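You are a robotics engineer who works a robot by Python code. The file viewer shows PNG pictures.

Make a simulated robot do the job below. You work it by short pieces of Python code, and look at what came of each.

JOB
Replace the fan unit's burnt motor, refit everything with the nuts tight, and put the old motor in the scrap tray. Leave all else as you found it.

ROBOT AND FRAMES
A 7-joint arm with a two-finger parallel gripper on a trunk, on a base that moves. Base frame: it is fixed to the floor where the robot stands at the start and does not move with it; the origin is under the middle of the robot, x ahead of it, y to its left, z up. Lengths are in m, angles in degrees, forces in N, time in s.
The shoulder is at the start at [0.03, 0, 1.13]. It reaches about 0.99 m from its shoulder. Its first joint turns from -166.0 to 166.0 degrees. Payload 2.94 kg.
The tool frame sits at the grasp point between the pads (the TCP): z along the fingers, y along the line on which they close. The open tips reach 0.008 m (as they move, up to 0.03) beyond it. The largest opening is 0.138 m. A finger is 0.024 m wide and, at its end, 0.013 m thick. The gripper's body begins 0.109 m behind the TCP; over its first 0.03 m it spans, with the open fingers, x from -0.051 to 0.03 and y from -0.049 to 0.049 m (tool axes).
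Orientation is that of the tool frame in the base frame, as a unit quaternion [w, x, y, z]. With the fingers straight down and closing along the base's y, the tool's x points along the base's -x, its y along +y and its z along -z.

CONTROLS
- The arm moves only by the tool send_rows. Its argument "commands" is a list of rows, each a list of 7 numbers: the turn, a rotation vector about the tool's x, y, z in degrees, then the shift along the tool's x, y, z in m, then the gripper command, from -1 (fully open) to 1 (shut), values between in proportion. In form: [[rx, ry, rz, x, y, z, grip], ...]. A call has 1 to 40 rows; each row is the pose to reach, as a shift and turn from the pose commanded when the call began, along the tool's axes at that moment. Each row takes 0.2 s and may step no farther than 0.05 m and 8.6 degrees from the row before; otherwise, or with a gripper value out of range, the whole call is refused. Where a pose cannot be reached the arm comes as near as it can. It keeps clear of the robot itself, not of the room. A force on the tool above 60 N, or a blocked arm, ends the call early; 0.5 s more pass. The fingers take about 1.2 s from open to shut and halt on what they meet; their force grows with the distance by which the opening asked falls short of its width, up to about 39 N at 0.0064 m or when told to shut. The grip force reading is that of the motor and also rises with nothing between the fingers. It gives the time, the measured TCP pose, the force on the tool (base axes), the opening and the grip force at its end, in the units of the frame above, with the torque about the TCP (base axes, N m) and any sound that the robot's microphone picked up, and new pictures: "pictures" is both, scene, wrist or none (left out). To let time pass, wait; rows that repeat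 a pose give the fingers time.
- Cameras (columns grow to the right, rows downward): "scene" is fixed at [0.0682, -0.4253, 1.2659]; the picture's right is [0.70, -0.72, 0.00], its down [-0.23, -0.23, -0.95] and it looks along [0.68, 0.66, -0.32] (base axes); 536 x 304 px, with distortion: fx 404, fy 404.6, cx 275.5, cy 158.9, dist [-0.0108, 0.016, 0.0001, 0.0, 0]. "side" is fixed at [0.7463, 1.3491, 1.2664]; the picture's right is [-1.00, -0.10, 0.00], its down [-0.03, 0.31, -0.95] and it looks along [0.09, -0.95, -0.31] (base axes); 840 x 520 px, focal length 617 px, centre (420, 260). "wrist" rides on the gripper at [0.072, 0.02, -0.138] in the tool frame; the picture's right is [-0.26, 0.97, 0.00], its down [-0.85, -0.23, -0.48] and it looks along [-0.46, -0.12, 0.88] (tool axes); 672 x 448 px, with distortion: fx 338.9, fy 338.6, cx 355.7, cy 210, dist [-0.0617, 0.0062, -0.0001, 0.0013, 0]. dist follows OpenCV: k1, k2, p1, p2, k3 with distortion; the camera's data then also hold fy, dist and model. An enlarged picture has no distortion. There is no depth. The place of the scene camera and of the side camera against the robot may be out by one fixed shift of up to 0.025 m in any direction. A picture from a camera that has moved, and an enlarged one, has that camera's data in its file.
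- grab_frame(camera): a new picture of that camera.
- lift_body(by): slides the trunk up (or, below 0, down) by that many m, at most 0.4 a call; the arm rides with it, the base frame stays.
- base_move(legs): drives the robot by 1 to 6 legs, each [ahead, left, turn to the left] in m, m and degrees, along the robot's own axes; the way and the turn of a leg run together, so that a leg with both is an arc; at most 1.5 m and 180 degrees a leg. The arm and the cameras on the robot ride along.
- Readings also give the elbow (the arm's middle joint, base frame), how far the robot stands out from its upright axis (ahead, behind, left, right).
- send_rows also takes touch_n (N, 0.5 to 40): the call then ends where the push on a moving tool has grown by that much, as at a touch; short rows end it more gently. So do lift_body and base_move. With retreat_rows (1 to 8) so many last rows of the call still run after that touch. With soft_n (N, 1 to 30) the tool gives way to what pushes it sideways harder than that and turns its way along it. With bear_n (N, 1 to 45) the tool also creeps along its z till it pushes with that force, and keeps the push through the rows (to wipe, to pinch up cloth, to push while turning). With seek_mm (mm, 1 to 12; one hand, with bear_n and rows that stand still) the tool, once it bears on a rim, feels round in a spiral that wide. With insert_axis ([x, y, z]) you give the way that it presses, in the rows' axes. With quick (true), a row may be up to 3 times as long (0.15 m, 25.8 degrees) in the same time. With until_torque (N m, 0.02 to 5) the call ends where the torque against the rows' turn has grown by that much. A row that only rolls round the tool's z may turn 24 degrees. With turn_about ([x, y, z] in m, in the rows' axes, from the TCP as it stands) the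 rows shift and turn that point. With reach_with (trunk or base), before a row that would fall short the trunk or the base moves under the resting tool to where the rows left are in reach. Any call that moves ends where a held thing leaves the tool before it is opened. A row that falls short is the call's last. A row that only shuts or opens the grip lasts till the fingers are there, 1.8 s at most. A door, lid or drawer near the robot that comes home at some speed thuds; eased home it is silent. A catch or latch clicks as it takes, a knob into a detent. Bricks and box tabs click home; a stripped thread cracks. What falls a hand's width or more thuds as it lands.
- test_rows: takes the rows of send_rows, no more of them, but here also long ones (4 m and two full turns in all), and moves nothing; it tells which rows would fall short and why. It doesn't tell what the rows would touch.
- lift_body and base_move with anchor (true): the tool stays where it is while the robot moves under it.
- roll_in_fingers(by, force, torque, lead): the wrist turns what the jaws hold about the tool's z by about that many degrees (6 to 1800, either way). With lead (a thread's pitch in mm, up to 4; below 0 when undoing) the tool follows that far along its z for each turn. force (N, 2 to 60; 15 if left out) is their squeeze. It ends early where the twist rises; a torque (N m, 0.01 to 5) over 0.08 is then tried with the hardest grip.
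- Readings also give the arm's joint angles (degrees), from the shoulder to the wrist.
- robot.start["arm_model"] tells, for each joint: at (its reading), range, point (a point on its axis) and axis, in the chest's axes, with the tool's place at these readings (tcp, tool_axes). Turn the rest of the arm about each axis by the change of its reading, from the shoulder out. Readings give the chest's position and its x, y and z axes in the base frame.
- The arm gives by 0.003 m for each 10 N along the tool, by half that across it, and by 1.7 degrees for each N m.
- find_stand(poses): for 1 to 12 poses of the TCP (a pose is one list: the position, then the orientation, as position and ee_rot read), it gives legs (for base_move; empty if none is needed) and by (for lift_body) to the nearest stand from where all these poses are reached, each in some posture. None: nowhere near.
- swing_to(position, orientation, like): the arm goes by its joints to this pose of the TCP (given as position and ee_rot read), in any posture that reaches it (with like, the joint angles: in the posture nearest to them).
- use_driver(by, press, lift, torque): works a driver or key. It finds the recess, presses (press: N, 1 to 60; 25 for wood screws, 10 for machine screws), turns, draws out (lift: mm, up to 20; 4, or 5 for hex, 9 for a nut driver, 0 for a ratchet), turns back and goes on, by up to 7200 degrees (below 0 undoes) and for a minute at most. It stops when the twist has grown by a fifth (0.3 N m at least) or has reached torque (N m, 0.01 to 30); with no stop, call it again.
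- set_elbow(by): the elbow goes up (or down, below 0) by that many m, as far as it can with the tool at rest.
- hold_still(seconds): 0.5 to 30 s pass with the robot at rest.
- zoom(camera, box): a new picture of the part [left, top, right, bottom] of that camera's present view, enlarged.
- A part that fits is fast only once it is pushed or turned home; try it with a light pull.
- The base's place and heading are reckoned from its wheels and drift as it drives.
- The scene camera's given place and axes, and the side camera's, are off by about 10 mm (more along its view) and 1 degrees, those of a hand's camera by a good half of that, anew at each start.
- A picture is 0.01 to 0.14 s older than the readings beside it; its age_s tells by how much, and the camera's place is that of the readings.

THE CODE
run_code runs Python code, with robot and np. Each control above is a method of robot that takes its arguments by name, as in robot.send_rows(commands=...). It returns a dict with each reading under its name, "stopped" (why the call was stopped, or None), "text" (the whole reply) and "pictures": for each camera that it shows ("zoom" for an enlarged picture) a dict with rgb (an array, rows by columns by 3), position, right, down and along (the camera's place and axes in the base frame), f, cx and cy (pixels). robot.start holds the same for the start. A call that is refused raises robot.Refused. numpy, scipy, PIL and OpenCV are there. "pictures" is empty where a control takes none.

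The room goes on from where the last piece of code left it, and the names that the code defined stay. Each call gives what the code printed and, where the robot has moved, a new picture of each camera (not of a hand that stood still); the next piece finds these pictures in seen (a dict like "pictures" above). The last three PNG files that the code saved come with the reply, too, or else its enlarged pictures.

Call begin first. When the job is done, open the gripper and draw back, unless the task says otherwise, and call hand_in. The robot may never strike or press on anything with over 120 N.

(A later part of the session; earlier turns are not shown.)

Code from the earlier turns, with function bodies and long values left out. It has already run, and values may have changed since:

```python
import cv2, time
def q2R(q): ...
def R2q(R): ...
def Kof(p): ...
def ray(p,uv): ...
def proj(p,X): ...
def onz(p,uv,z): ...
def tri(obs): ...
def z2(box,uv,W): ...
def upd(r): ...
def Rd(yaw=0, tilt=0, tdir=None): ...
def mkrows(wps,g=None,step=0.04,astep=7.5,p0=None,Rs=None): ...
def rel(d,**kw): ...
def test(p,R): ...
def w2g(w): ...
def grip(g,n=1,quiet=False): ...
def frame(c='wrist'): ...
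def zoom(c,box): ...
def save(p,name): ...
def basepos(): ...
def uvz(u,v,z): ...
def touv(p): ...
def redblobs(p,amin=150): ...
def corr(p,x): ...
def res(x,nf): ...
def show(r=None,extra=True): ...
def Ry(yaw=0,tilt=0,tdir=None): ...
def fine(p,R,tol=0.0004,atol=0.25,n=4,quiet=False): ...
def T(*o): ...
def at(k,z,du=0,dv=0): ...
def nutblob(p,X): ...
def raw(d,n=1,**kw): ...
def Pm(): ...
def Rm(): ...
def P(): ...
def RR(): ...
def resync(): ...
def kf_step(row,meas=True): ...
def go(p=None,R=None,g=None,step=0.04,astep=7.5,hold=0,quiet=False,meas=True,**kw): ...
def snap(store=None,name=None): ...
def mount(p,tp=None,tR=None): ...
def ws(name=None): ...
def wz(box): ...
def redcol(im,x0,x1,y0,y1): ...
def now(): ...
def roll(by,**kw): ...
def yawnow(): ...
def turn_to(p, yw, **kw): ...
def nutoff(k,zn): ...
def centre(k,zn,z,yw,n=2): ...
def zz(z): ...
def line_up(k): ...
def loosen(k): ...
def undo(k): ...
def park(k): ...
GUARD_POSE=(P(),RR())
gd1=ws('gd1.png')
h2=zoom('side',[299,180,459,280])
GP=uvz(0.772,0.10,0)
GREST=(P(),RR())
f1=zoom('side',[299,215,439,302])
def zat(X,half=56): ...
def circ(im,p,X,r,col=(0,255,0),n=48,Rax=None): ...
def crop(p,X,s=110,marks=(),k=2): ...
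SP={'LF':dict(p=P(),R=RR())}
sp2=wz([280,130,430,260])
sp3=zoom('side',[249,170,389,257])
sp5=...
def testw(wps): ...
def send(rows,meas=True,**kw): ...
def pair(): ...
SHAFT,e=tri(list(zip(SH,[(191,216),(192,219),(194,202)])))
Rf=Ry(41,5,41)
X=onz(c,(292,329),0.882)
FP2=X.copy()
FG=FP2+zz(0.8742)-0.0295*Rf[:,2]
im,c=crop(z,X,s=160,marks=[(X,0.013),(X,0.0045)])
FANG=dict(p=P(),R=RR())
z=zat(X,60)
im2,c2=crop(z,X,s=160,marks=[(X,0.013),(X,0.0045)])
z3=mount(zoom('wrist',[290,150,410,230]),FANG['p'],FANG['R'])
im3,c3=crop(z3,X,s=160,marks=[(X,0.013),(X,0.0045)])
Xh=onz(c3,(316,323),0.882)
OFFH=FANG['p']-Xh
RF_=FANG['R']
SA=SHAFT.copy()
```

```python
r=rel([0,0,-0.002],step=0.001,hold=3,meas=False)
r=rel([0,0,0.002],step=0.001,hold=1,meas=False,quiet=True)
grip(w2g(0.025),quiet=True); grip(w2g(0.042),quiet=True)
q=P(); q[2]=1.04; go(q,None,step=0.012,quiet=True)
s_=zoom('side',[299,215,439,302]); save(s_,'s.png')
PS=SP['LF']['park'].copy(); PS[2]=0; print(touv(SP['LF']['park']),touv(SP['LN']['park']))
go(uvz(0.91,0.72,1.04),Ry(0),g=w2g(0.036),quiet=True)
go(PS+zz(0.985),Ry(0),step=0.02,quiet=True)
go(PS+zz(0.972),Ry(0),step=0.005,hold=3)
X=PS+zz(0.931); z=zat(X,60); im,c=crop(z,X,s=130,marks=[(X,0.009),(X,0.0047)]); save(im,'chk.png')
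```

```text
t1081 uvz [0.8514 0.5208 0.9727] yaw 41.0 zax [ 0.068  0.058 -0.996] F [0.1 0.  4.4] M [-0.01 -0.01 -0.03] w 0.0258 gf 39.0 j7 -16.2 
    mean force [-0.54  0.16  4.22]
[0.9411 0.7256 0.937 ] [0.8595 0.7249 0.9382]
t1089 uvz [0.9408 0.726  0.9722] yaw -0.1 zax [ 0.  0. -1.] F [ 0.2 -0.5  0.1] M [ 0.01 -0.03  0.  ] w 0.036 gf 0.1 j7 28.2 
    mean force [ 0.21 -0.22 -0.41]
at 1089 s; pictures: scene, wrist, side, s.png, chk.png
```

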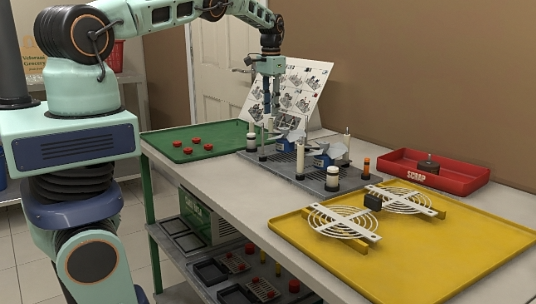

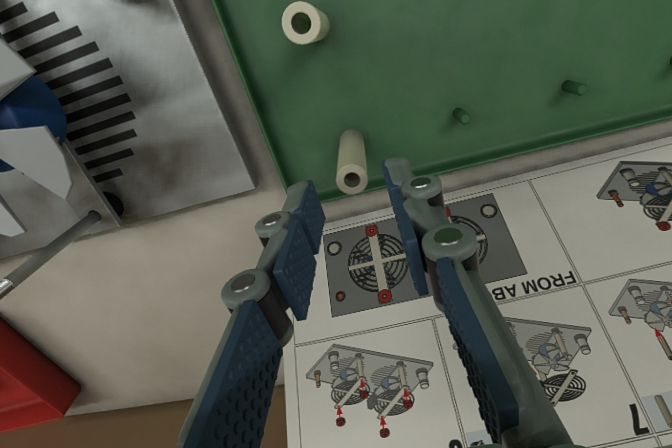

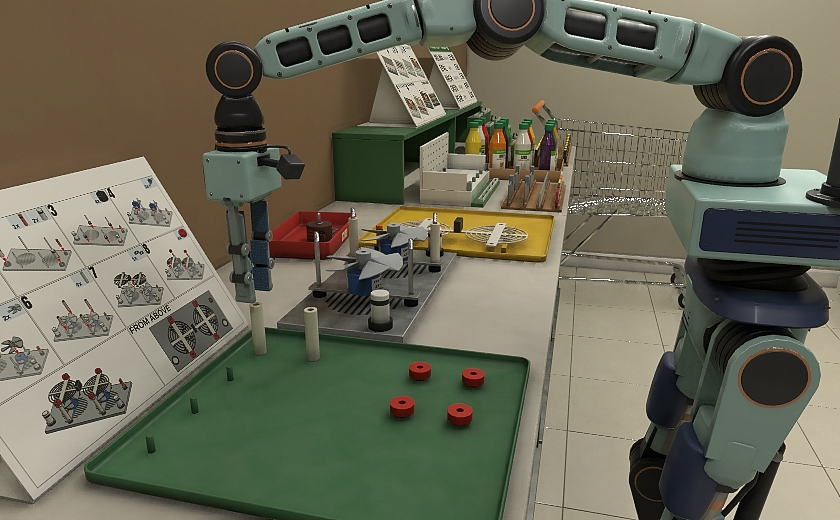

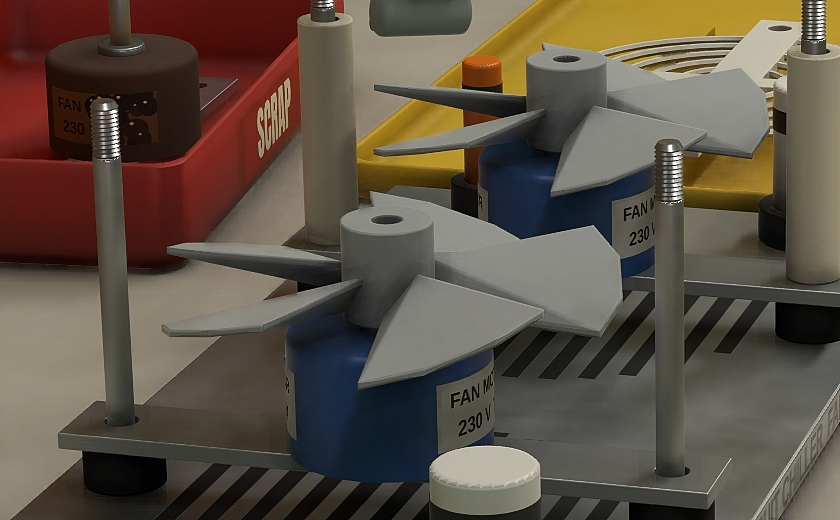

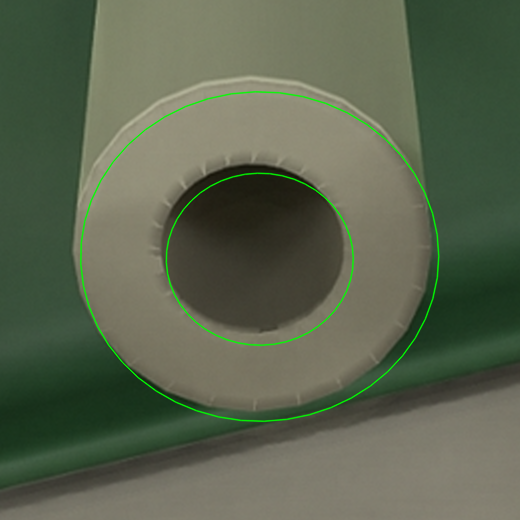

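```python
X=onz(c,(253,248),0.931); PS=X.copy(); PS[2]=0
r=go(PS+zz(0.937),Ry(0),step=0.004,touch_n=3)
grip(1.0)
r=go(PS+zz(0.967),Ry(0),step=0.004,touch_n=5)
go(uvz(0.925,0.71,1.02),Ry(0),step=0.015,quiet=True)
go(uvz(0.91,0.68,1.085),Ry(0),step=0.02,quiet=True)
go(at('LF',1.085),Ry(0),step=0.025,quiet=True)
go(at('LF',1.073),Ry(0),step=0.004,hold=2)
w_=wz([280,130,430,260]); s_=zoom('side',[249,170,389,257]); c_=zoom('scene',[270,85,350,135])
save(np.hstack([sp2['rgb'],w_['rgb']]),'w.png'); save(np.hstack([sp3['rgb'][:,250:550],s_['rgb'][:,250:550]]),'s.png'); save(c_,'c.png')
```

```text
t1091 uvz [0.94   0.726  0.9368] yaw -0.1 zax [ 0.  0. -1.] F [ 0.  -0.1 -0.4] M [-0.01  0.03 -0.02] w 0.036 gf 0.0 j7 28.3 
t1092 uvz [0.9401 0.726  0.9368] yaw -0.1 zax [ 0.  0. -1.] F [-0.2  0.4  1.2] M [-0.07 -0.02 -0.01] w 0.0181 gf 38.3 j7 28.3 
    mean force [-0.25 -0.02  0.13]
t1094 uvz [0.9415 0.7262 0.9666] yaw -0.1 zax [ 0.  0. -1.] F [-0.4 -0.8 -0.7] M [-0.    0.01  0.01] w 0.0181 gf 38.8 j7 28.2 
t1100 uvz [0.9356 0.5222 1.0732] yaw -0.1 zax [ 0.  0. -1.] F [0.4 0.6 0. ] M [-0.02 -0.   -0.03] w 0.0181 gf 38.5 j7 14.8 
    mean force [-0.11 -0.1  -0.02]
at 1100 s; pictures: scene, wrist, side, w.png, s.png, c.png
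```

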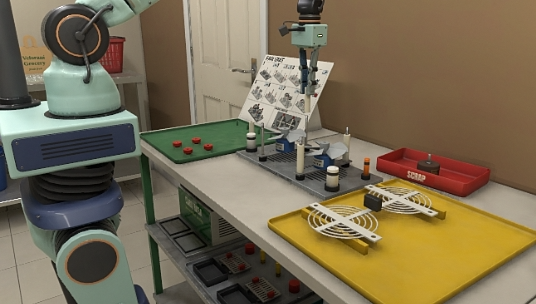

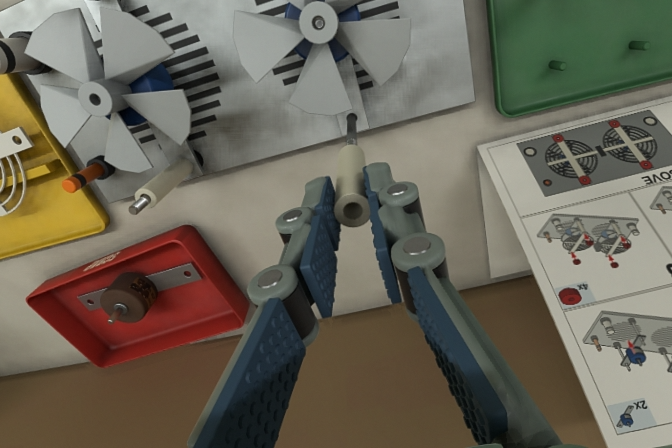

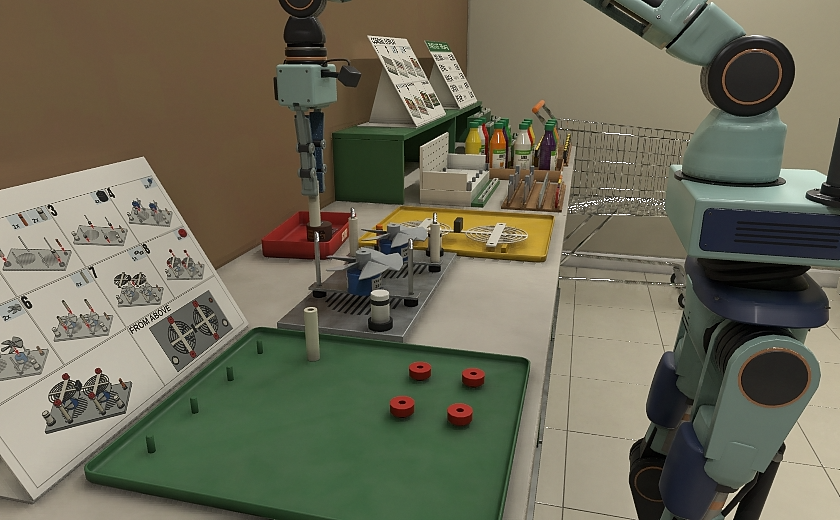

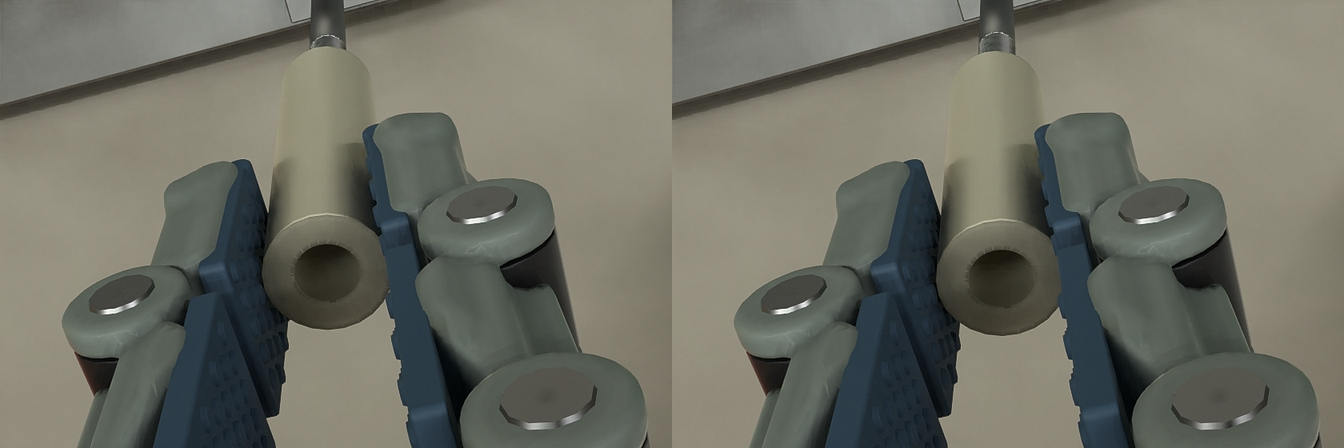

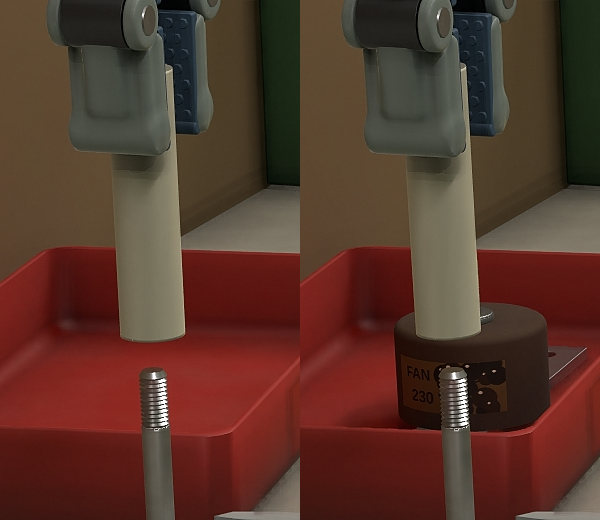

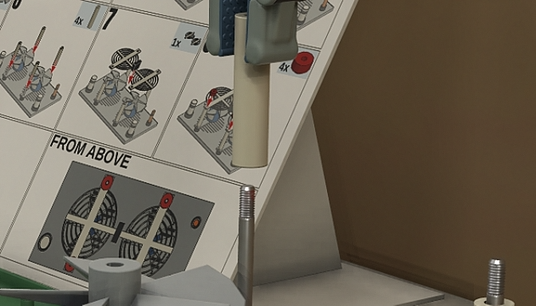

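```python
q=P()+uvz(-0.0012,0,0); q[2]=1.068; go(q,Ry(0),step=0.003,hold=2,quiet=True)
s_=zoom('side',[249,170,389,257]); c_=zoom('scene',[270,85,350,135])
def slide(q):
    q=q.copy(); q[2]=1.05; r=go(q,Ry(0),step=0.001,touch_n=3)
    if r['stopped']: return r
    for z in (1.01,0.976):
        q[2]=z; r=go(q,Ry(0),step=0.003,touch_n=4,hold=2)
        if r['stopped']: return r
    q[2]=0.96; r=go(q,Ry(0),step=0.001,touch_n=3); return r
r=slide(q)
s2=zoom('side',[269,215,409,302])
```

```text
t1104 uvz [0.9339 0.5226 1.0503] yaw -0.1 zax [-0.     0.002 -1.   ] F [ 0.4 -0.2 -0.4] M [ 0.01 -0.02  0.  ] w 0.0181 gf 39.1 j7 15.0 
t1108 uvz [0.9353 0.5229 1.0088] yaw -0.1 zax [-0.     0.002 -1.   ] F [-0.4  1.7 -1. ] M [ 0.   -0.01  0.01] w 0.0181 gf 38.9 j7 15.4 
    mean force [ 0.53  0.28 -0.59]
t1111 uvz [0.9331 0.5217 0.9774] yaw -0.1 zax [ 0.001  0.008 -1.   ] F [0.8 2.1 0.7] M [ 0.12 -0.06  0.01] w 0.0181 gf 38.8 j7 15.5 
    mean force [1.29 1.42 0.22]
t1114 uvz [0.9347 0.5225 0.9675] yaw -0.1 zax [-0.     0.004 -1.   ] F [-0.6  1.2  1. ] M [ 0.04 -0.04 -0.01] w 0.0181 gf 38.5 j7 15.7 | STOP: stopped in row 13: the force on the tool changed by as much as was asked; the commanded pose now lies on the row's line, as far along as the tool got
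at 1114 s; pictures: scene, wrist, side, 874_zoom.png, 875_zoom.png, 880_zoom.png
```

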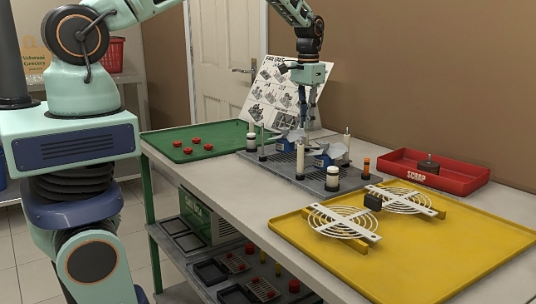

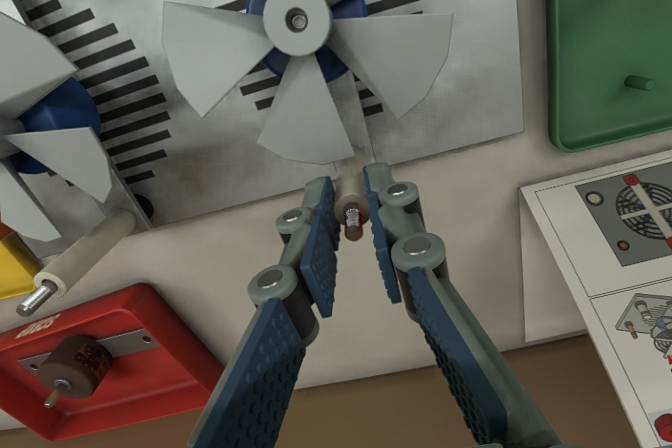

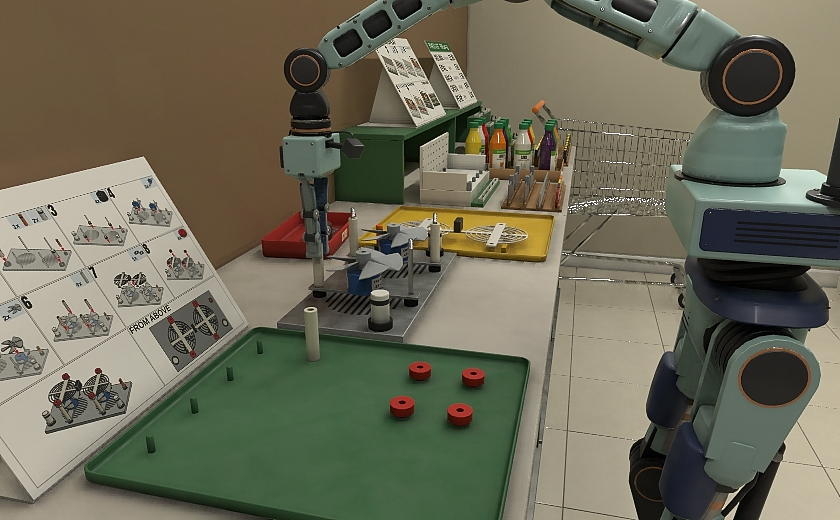

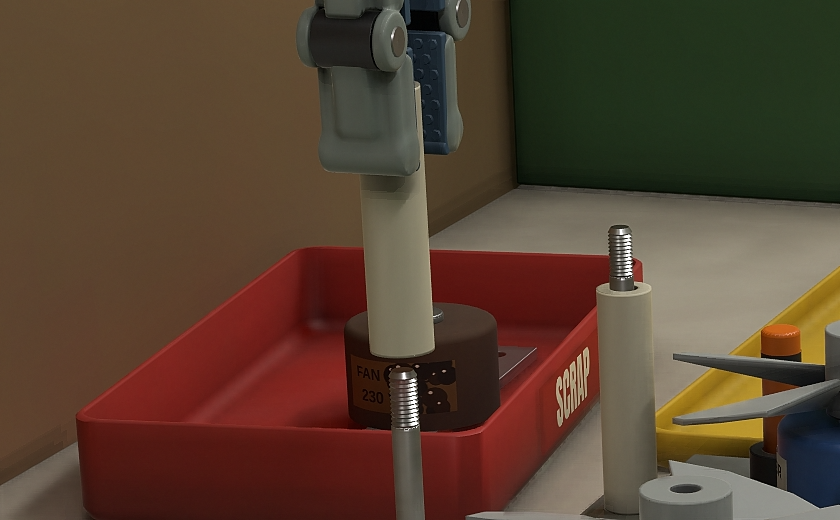

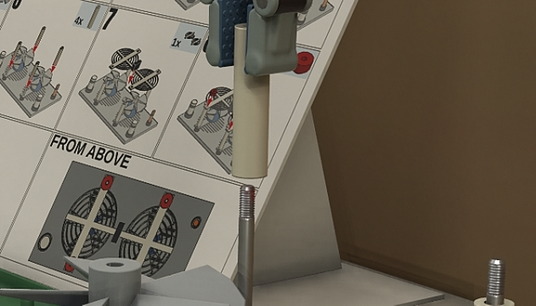

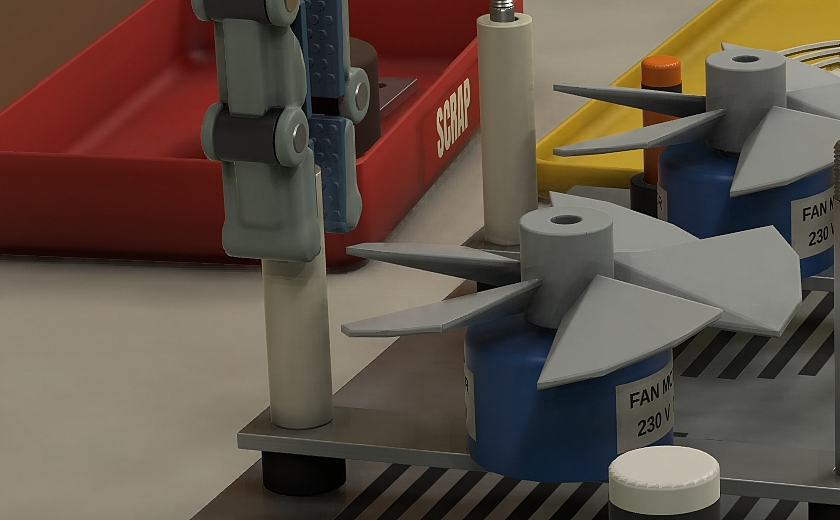

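```python
grip(w2g(0.034),quiet=True)
q=P(); q[2]=1.04; go(q,Ry(0),step=0.012,quiet=True)
PS=SP['LN']['park'].copy(); PS[2]=0
go(PS+zz(1.04),Ry(0),g=w2g(0.038),quiet=True)
go(PS+zz(0.985),Ry(0),step=0.02,quiet=True)
go(PS+zz(0.972),Ry(0),step=0.005,hold=8)
X=PS+zz(0.931); z=zat(X,60); im,c=crop(z,X,s=130,marks=[(X,0.009),(X,0.0047)]); save(im,'chk.png')
```

```text
t1121 uvz [0.8589 0.7252 0.9718] yaw 0.3 zax [ 0.    -0.002 -1.   ] F [ 0.5  0.5 -0.5] M [ 0.01 -0.03  0.01] w 0.0378 gf 0.2 j7 35.8 
    mean force [0.01 0.15 0.23]
at 1121 s; pictures: scene, wrist, side, chk.png
```

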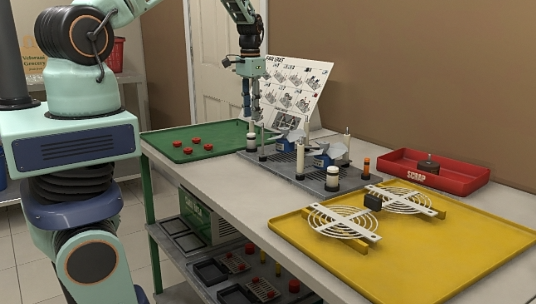

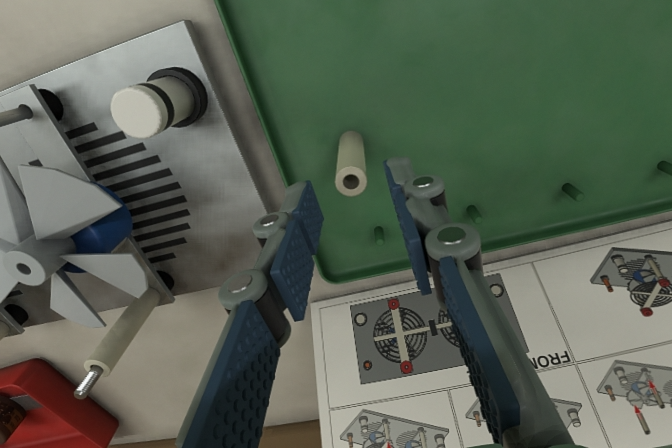

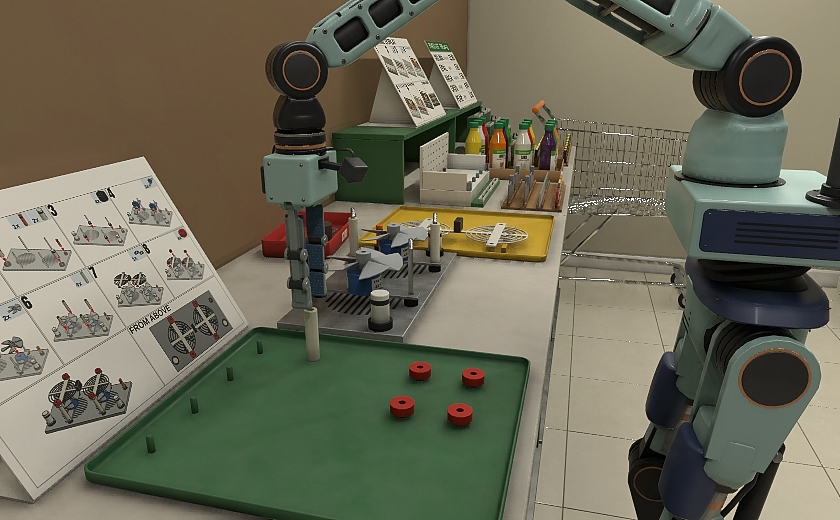

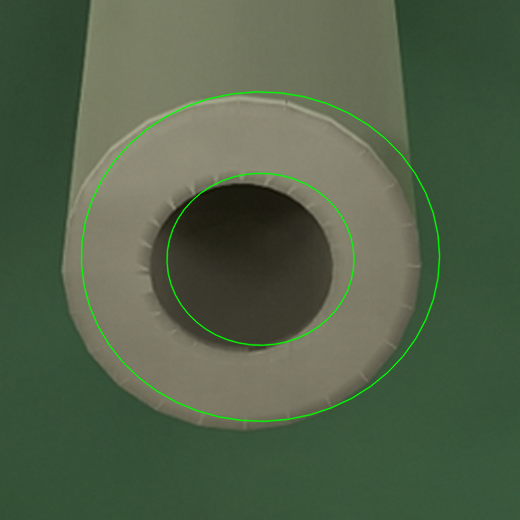

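```python
X=onz(c,(241,267),0.931); PS=X.copy(); PS[2]=0
go(PS+zz(0.965),Ry(0),step=0.004,quiet=True)
r=go(PS+zz(0.9375),Ry(0),step=0.004,touch_n=3)
grip(w2g(0.024),quiet=True); grip(1.0)
r=go(PS+zz(0.967),Ry(0),step=0.006,quiet=True)
go(PS+zz(1.085),Ry(0),step=0.02,quiet=True)
go(at('LN',1.085),Ry(0),step=0.025,quiet=True)
go(at('LN',1.073),Ry(0),step=0.004,hold=2)
w_=wz([280,130,430,260]); s_=zoom('side',[341,180,481,267]); c_=zoom('scene',[225,85,305,135])
save(np.hstack([sp5['rgb'],w_['rgb']]),'w.png'); save(s_,'s.png'); save(cv2.resize(c_['rgb'],None,fx=2,fy=2,interpolation=cv2.INTER_CUBIC),'c.png')
```

```text
t1124 uvz [0.8594 0.7232 0.9382] yaw 0.3 zax [ 0.    -0.002 -1.   ] F [0.2 0.1 0.1] M [-0.01  0.02  0.02] w 0.0378 gf 0.1 j7 35.8 
t1125 uvz [0.8593 0.7232 0.9381] yaw 0.3 zax [ 0.    -0.002 -1.   ] F [0.2 0.  0. ] M [-0.02  0.01 -0.02] w 0.0179 gf 39.0 j7 35.8 
    mean force [0.02 0.05 0.14]
t1132 uvz [0.7706 0.5215 1.0734] yaw 0.3 zax [ 0.    -0.002 -1.   ] F [-0.7 -0.5 -0.8] M [-0.02  0.01  0.  ] w 0.0179 gf 39.0 j7 17.6 
    mean force [ 0.11  0.46 -0.42]
at 1132 s; pictures: scene, wrist, side, w.png, s.png, c.png
```

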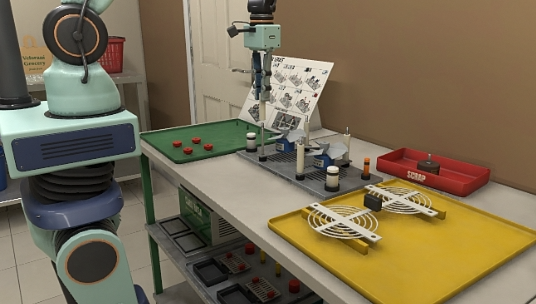

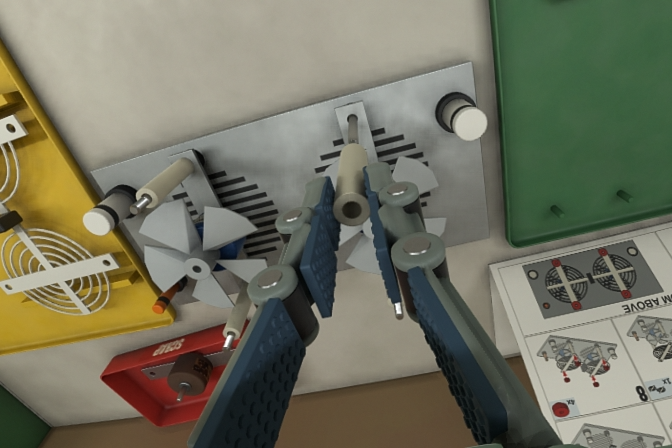

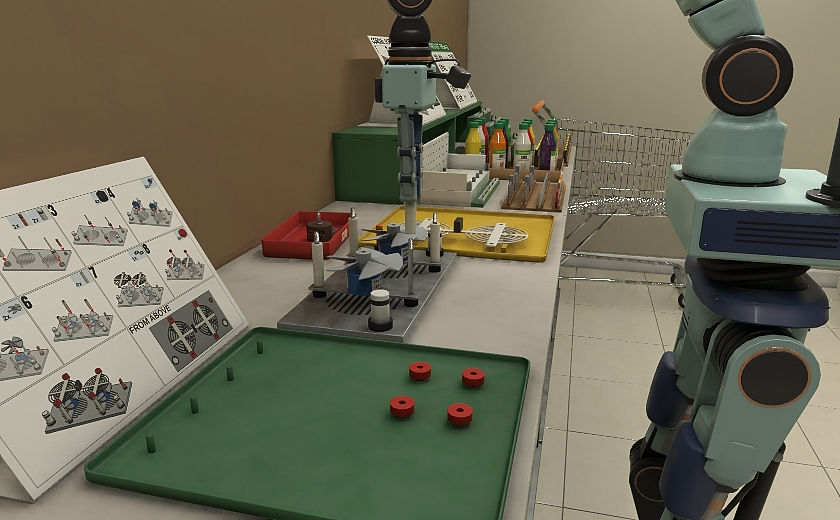

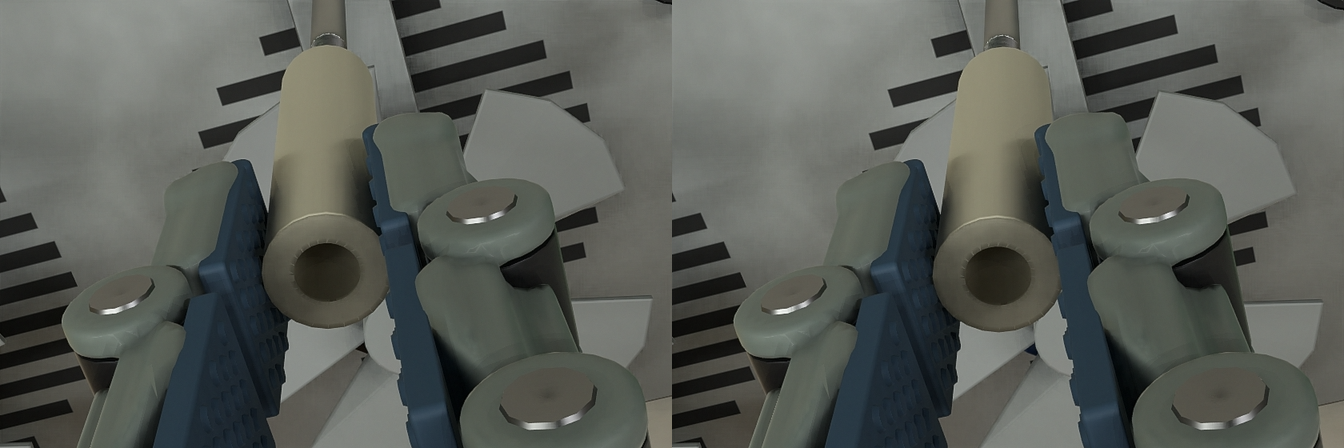

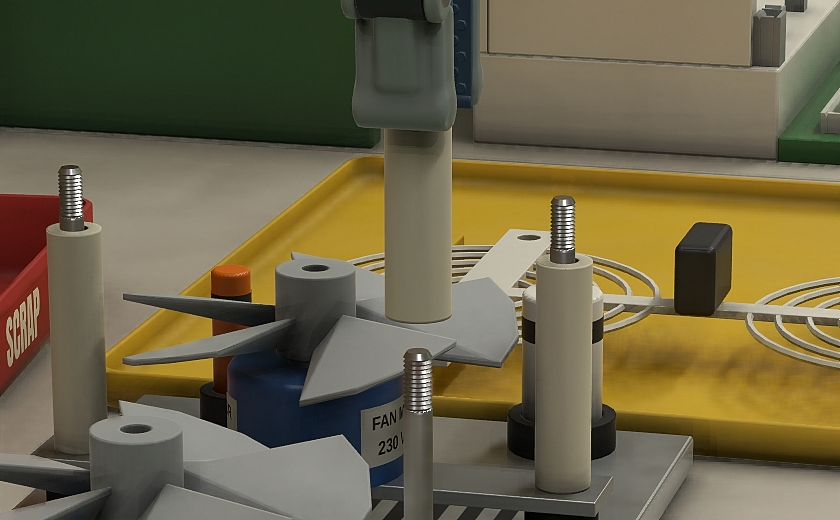

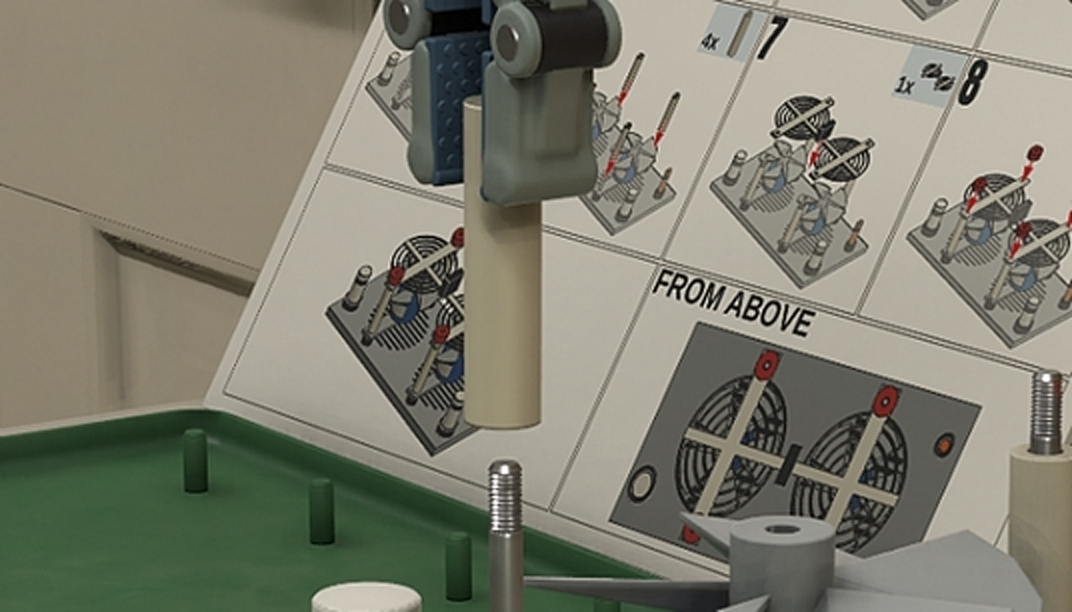

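```python
q=P()+uvz(0.0002,-0.0003,0); q[2]=1.068; go(q,Ry(0),step=0.003,hold=1,quiet=True)
r=slide(q)
s2=zoom('side',[319,225,459,312])
```

```text
t1136 uvz [0.7714 0.5227 1.0498] yaw 0.3 zax [ 0.    -0.002 -1.   ] F [-0.   0.2 -0.7] M [-0.01  0.04  0.04] w 0.0179 gf 38.9 j7 18.3 
t1140 uvz [0.7704 0.5212 1.0108] yaw 0.3 zax [ 0.    -0.002 -1.   ] F [-0.6  0.8  0.4] M [-0.03  0.02  0.  ] w 0.0179 gf 38.8 j7 19.5 
    mean force [ 0.43  0.45 -0.15]
t1143 uvz [0.7706 0.5226 0.9756] yaw 0.4 zax [-0.002  0.002 -1.   ] F [1.6 3.7 0.8] M [ 0.05 -0.02 -0.03] w 0.0179 gf 38.7 j7 20.4 
    mean force [0.71 2.74 0.22]
t1146 uvz [0.7707 0.5232 0.9676] yaw 0.2 zax [-0.002 -0.002 -1.   ] F [-0.   0.8 -0.5] M [-0.02 -0.    0.03] w 0.0179 gf 38.9 j7 20.9 | STOP: stopped in row 10: the force on the tool changed by as much as was asked; the commanded pose now lies on the row's line, as far along as the tool got
at 1146 s; pictures: scene, wrist, side, 906_zoom.png
```

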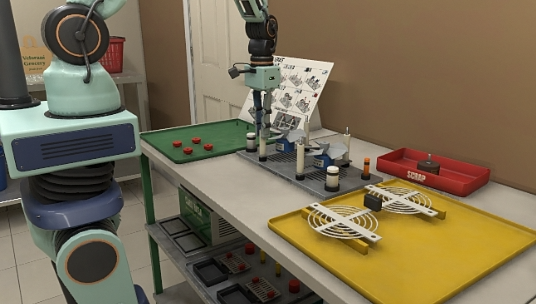

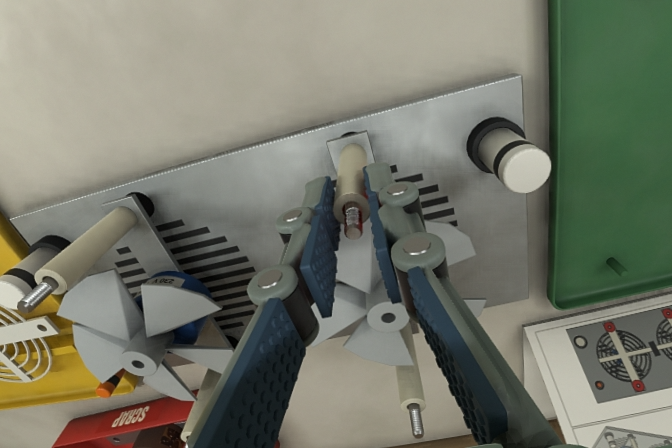

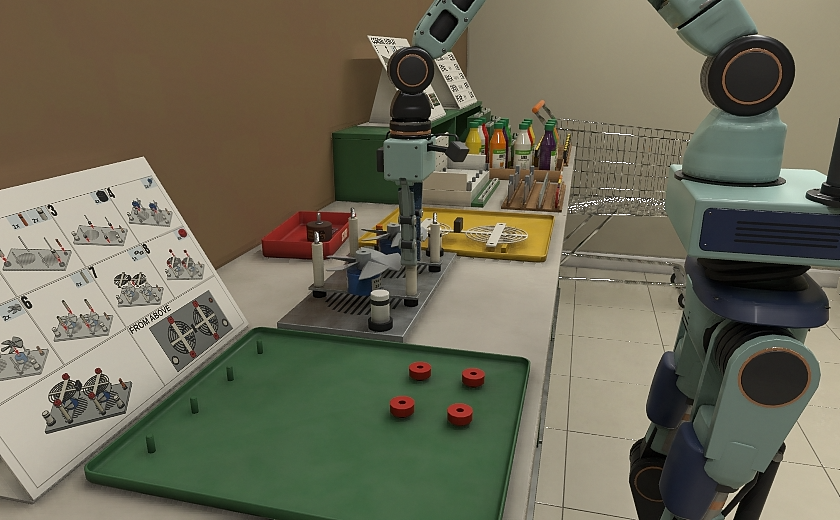

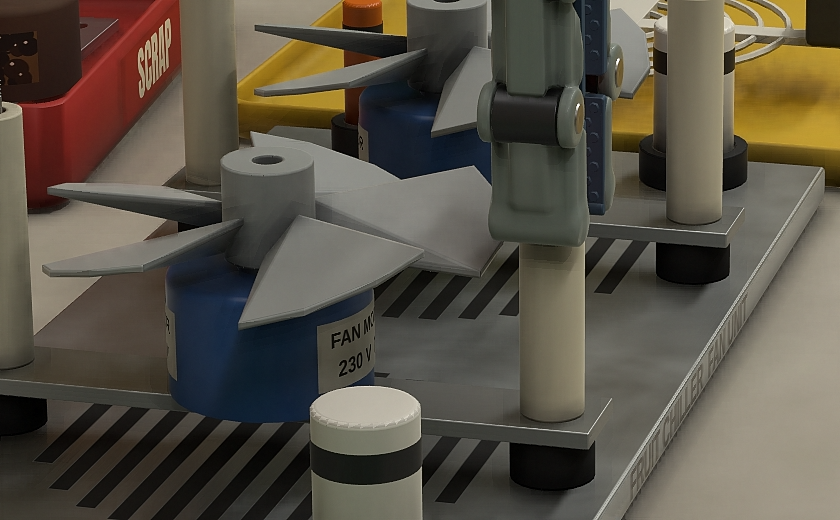

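```python
grip(w2g(0.034),quiet=True)
q=P(); q[2]=1.05; go(q,Ry(0),step=0.012,quiet=True)
s_=zoom('side',[299,215,439,302]); save(np.vstack([f1['rgb'],s_['rgb']]),'s.png')
GP2=GREST[0].copy(); print(touv(GP2))
go(GP+zz(1.05),Ry(-90),g=w2g(0.038),quiet=True)
go(GP2+zz(0.045),Ry(-90),step=0.02,hold=10)
gd4=ws('gd4.png')
```

```text
[0.772  0.1    0.9149]
t1154 uvz [0.7708 0.0992 0.9609] yaw -90.2 zax [ 0.002 -0.001 -1.   ] F [ 0.4  0.3 -0.1] M [-0.01  0.01  0.03] w 0.0378 gf 0.0 j7 48.8 
    mean force [0.07 0.   0.07]
at 1154 s; pictures: scene, wrist, side, s.png, gd4.png
```

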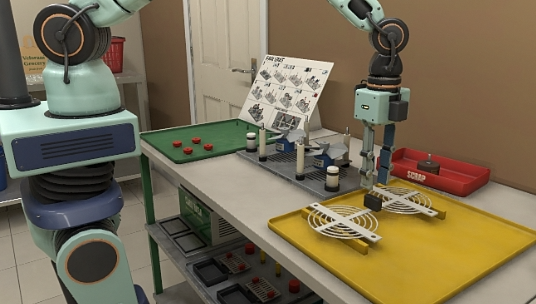

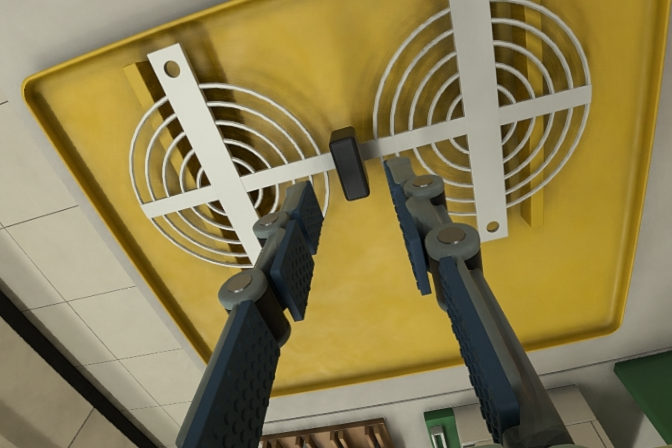

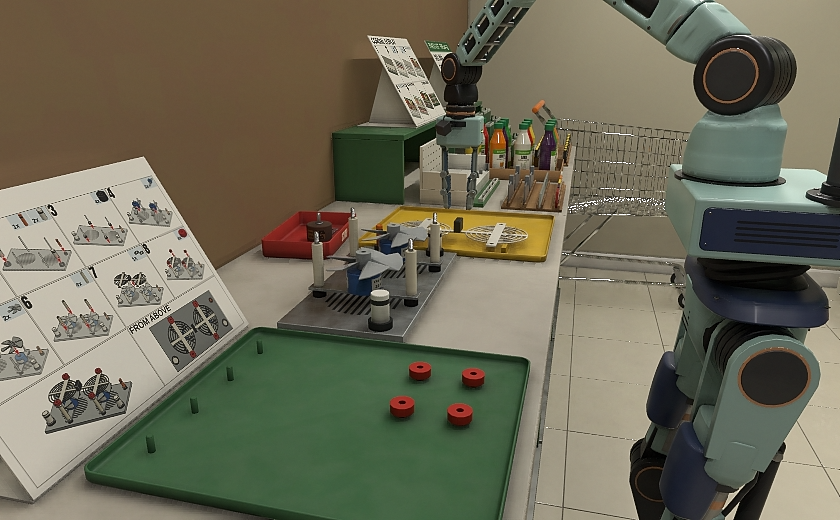

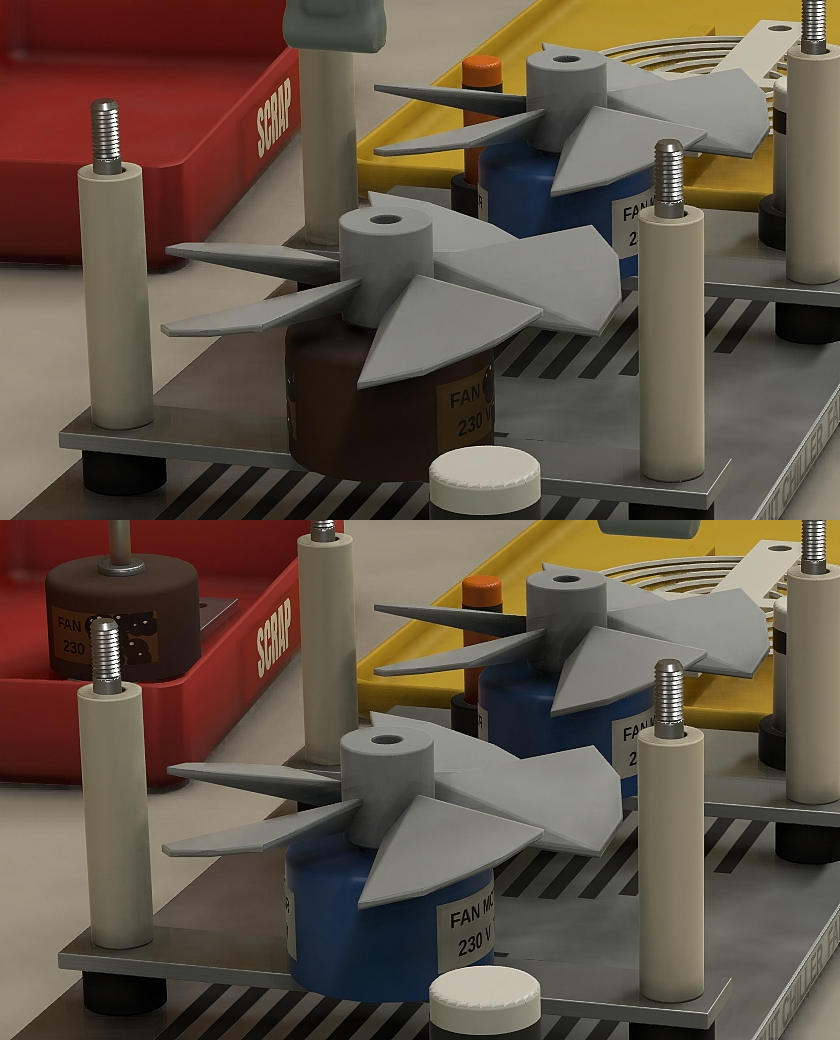

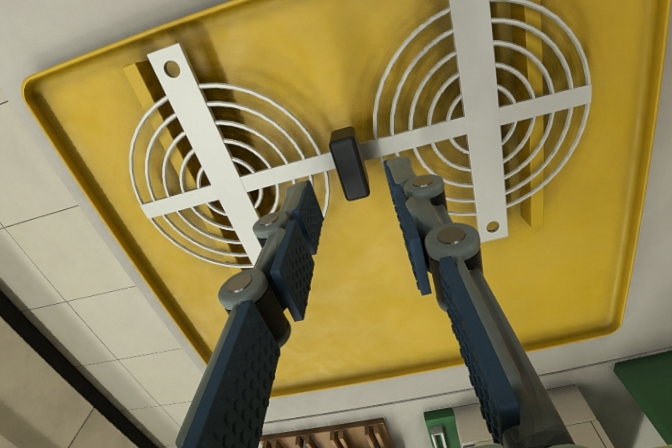

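```python
r=go(GP2,Ry(-90),step=0.004,touch_n=3,hold=2)
gd5=ws()
grip(1.0)
go(GP2+zz(0.02),Ry(-90),step=0.005,hold=2)
go(GP+zz(1.06),Ry(-90),step=0.02,quiet=True)
GC=GUARD_POSE[0].copy(); GC[2]=0; print(touv(GUARD_POSE[0]))
go(GC+zz(1.06),Ry(0),step=0.022,astep=5,quiet=True)
go(GC+zz(1.04),Ry(0),step=0.008,quiet=True)
go(GC+zz(1.029),Ry(0),step=0.004,touch_n=3,hold=2)
gd6=ws()
def tile(p,box,k=4): 
    im=np.asarray(p['rgb'])[box[1]:box[3],box[0]:box[2]]; return cv2.resize(im,None,fx=k,fy=k,interpolation=cv2.INTER_CUBIC)
save(np.vstack([np.hstack([tile(p,(90,35,210,115)),tile(p,(460,220,580,300))]) for p in (gd1,gd6)]),'cmp.png')
s_=zoom('side',[299,180,459,280]); save(np.vstack([h2['rgb'],s_['rgb']]),'s.png')
```

```text
t1157 uvz [0.7723 0.0996 0.9147] yaw -90.2 zax [ 0.002 -0.001 -1.   ] F [-1.  -0.6 -1.1] M [ 0.01  0.01 -0.02] w 0.0378 gf 0.1 j7 48.4 
    mean force [ 0.43 -0.13 -0.02]
t1159 uvz [0.7722 0.0996 0.9149] yaw -90.2 zax [ 0.002 -0.001 -1.   ] F [-0.   0.1 -0.3] M [-0.    0.01 -0.01] w 0.0159 gf 39.4 j7 48.4 
    mean force [-0.15 -0.   -0.12]
t1160 uvz [0.7717 0.1006 0.9344] yaw -90.2 zax [ 0.002 -0.001 -1.   ] F [-0.1 -0.6 -3.2] M [ 0.05 -0.    0.01] w 0.0159 gf 38.9 j7 48.5 
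    mean force [ 0.14 -0.26 -1.85]
[0.8524 0.4341 0.9989]
t1168 uvz [0.8527 0.4346 1.0294] yaw -0.2 zax [ 0.002  0.002 -1.   ] F [ 0.6 -0.4 -1.5] M [0.01 0.01 0.04] w 0.0159 gf 38.8 j7 6.4 
    mean force [ 0.11  0.2  -1.67]
at 1169 s; pictures: scene, wrist, side, cmp.png, s.png
```

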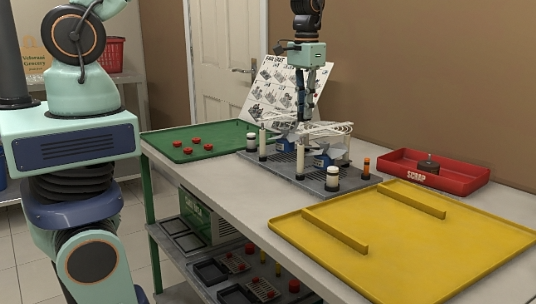

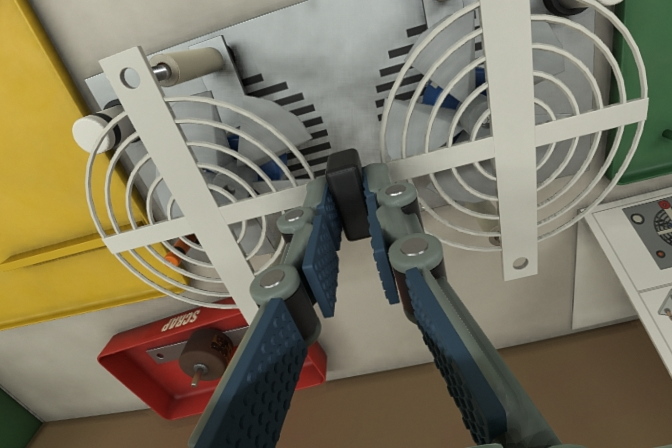

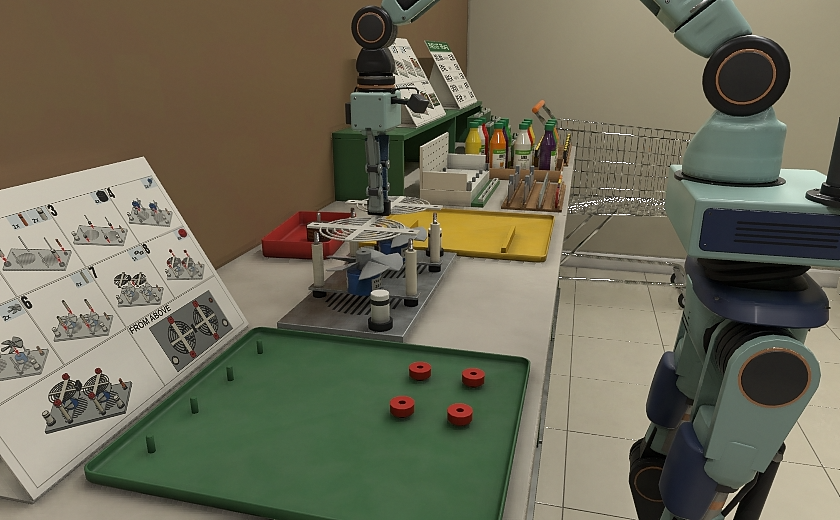

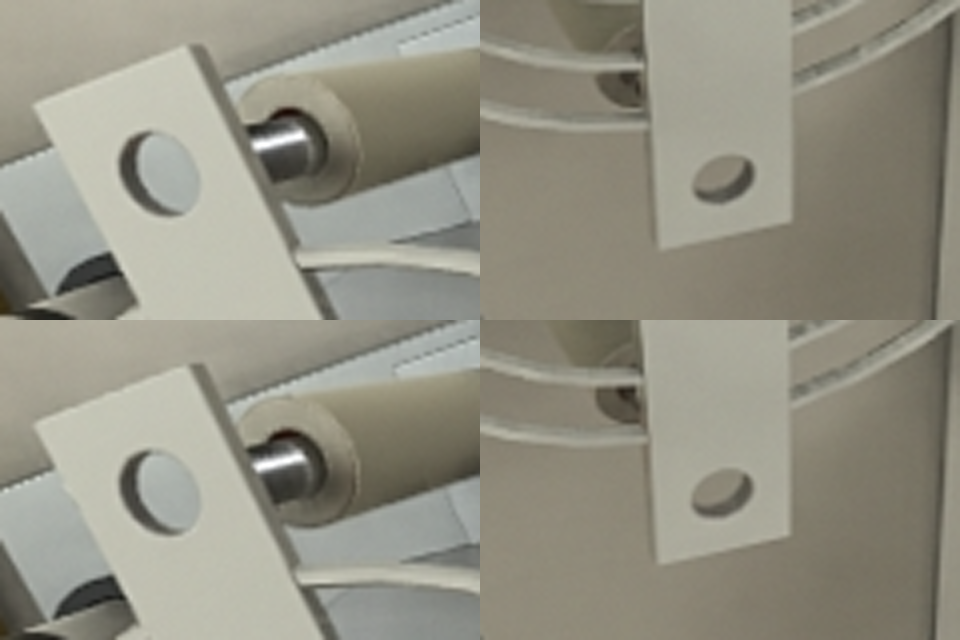

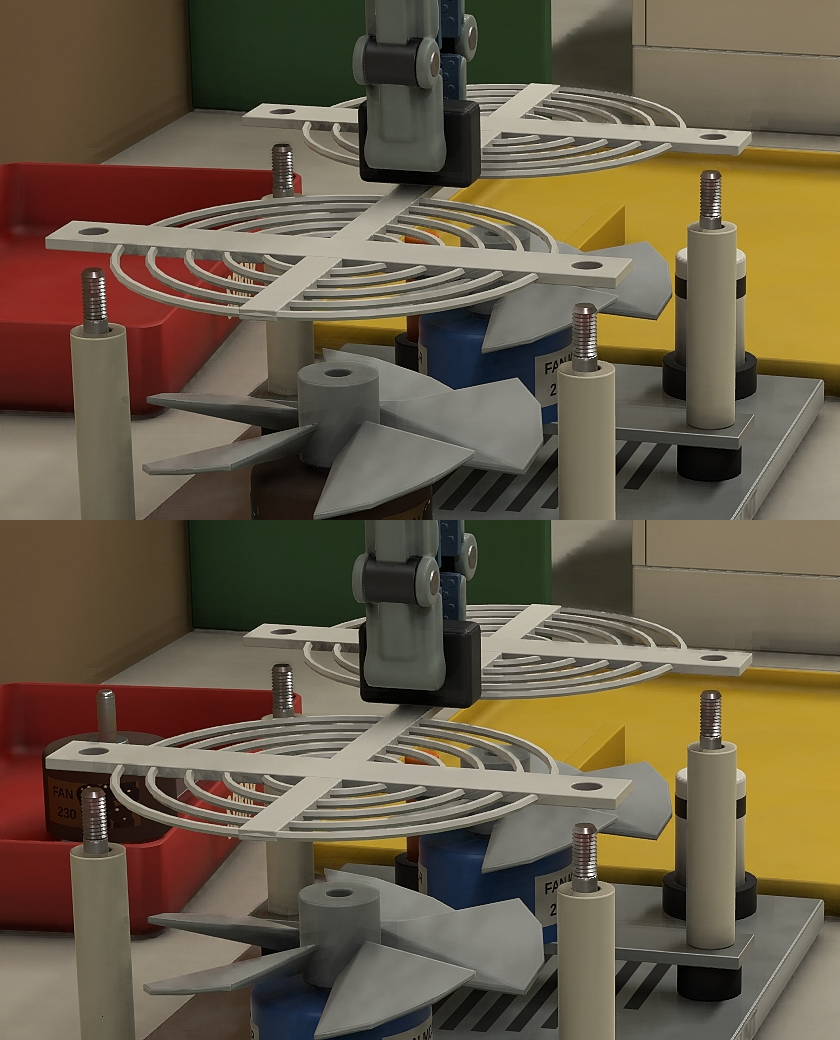

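```python
q=P(); q[2]=1.022; go(q,None,step=0.003,touch_n=3,quiet=True)
q[2]=0.993; r=go(q,None,step=0.001,touch_n=3)
upd(robot.hold_still(seconds=1)); show()
s_=zoom('side',[299,190,459,290])
```

```text
t1175 uvz [0.854  0.4346 1.0003] yaw -0.2 zax [-0.     0.002 -1.   ] F [-0.7  0.4 -1.9] M [-0.02  0.01 -0.04] w 0.0159 gf 38.8 j7 6.8 | STOP: stopped in row 25: the force on the tool changed by as much as was asked; the commanded pose now lies on the row's line, as far along as the tool got
t1176 uvz [0.8542 0.4346 1.0004] yaw -0.2 zax [ 0.002  0.002 -1.   ] F [-0.1 -0.1 -1.9] M [-0.01 -0.01 -0.01] w 0.0159 gf 39.3 j7 6.8 
    mean force [ 0.07  0.17 -2.12]
at 1176 s; pictures: scene, wrist, side, 932_zoom.png
```

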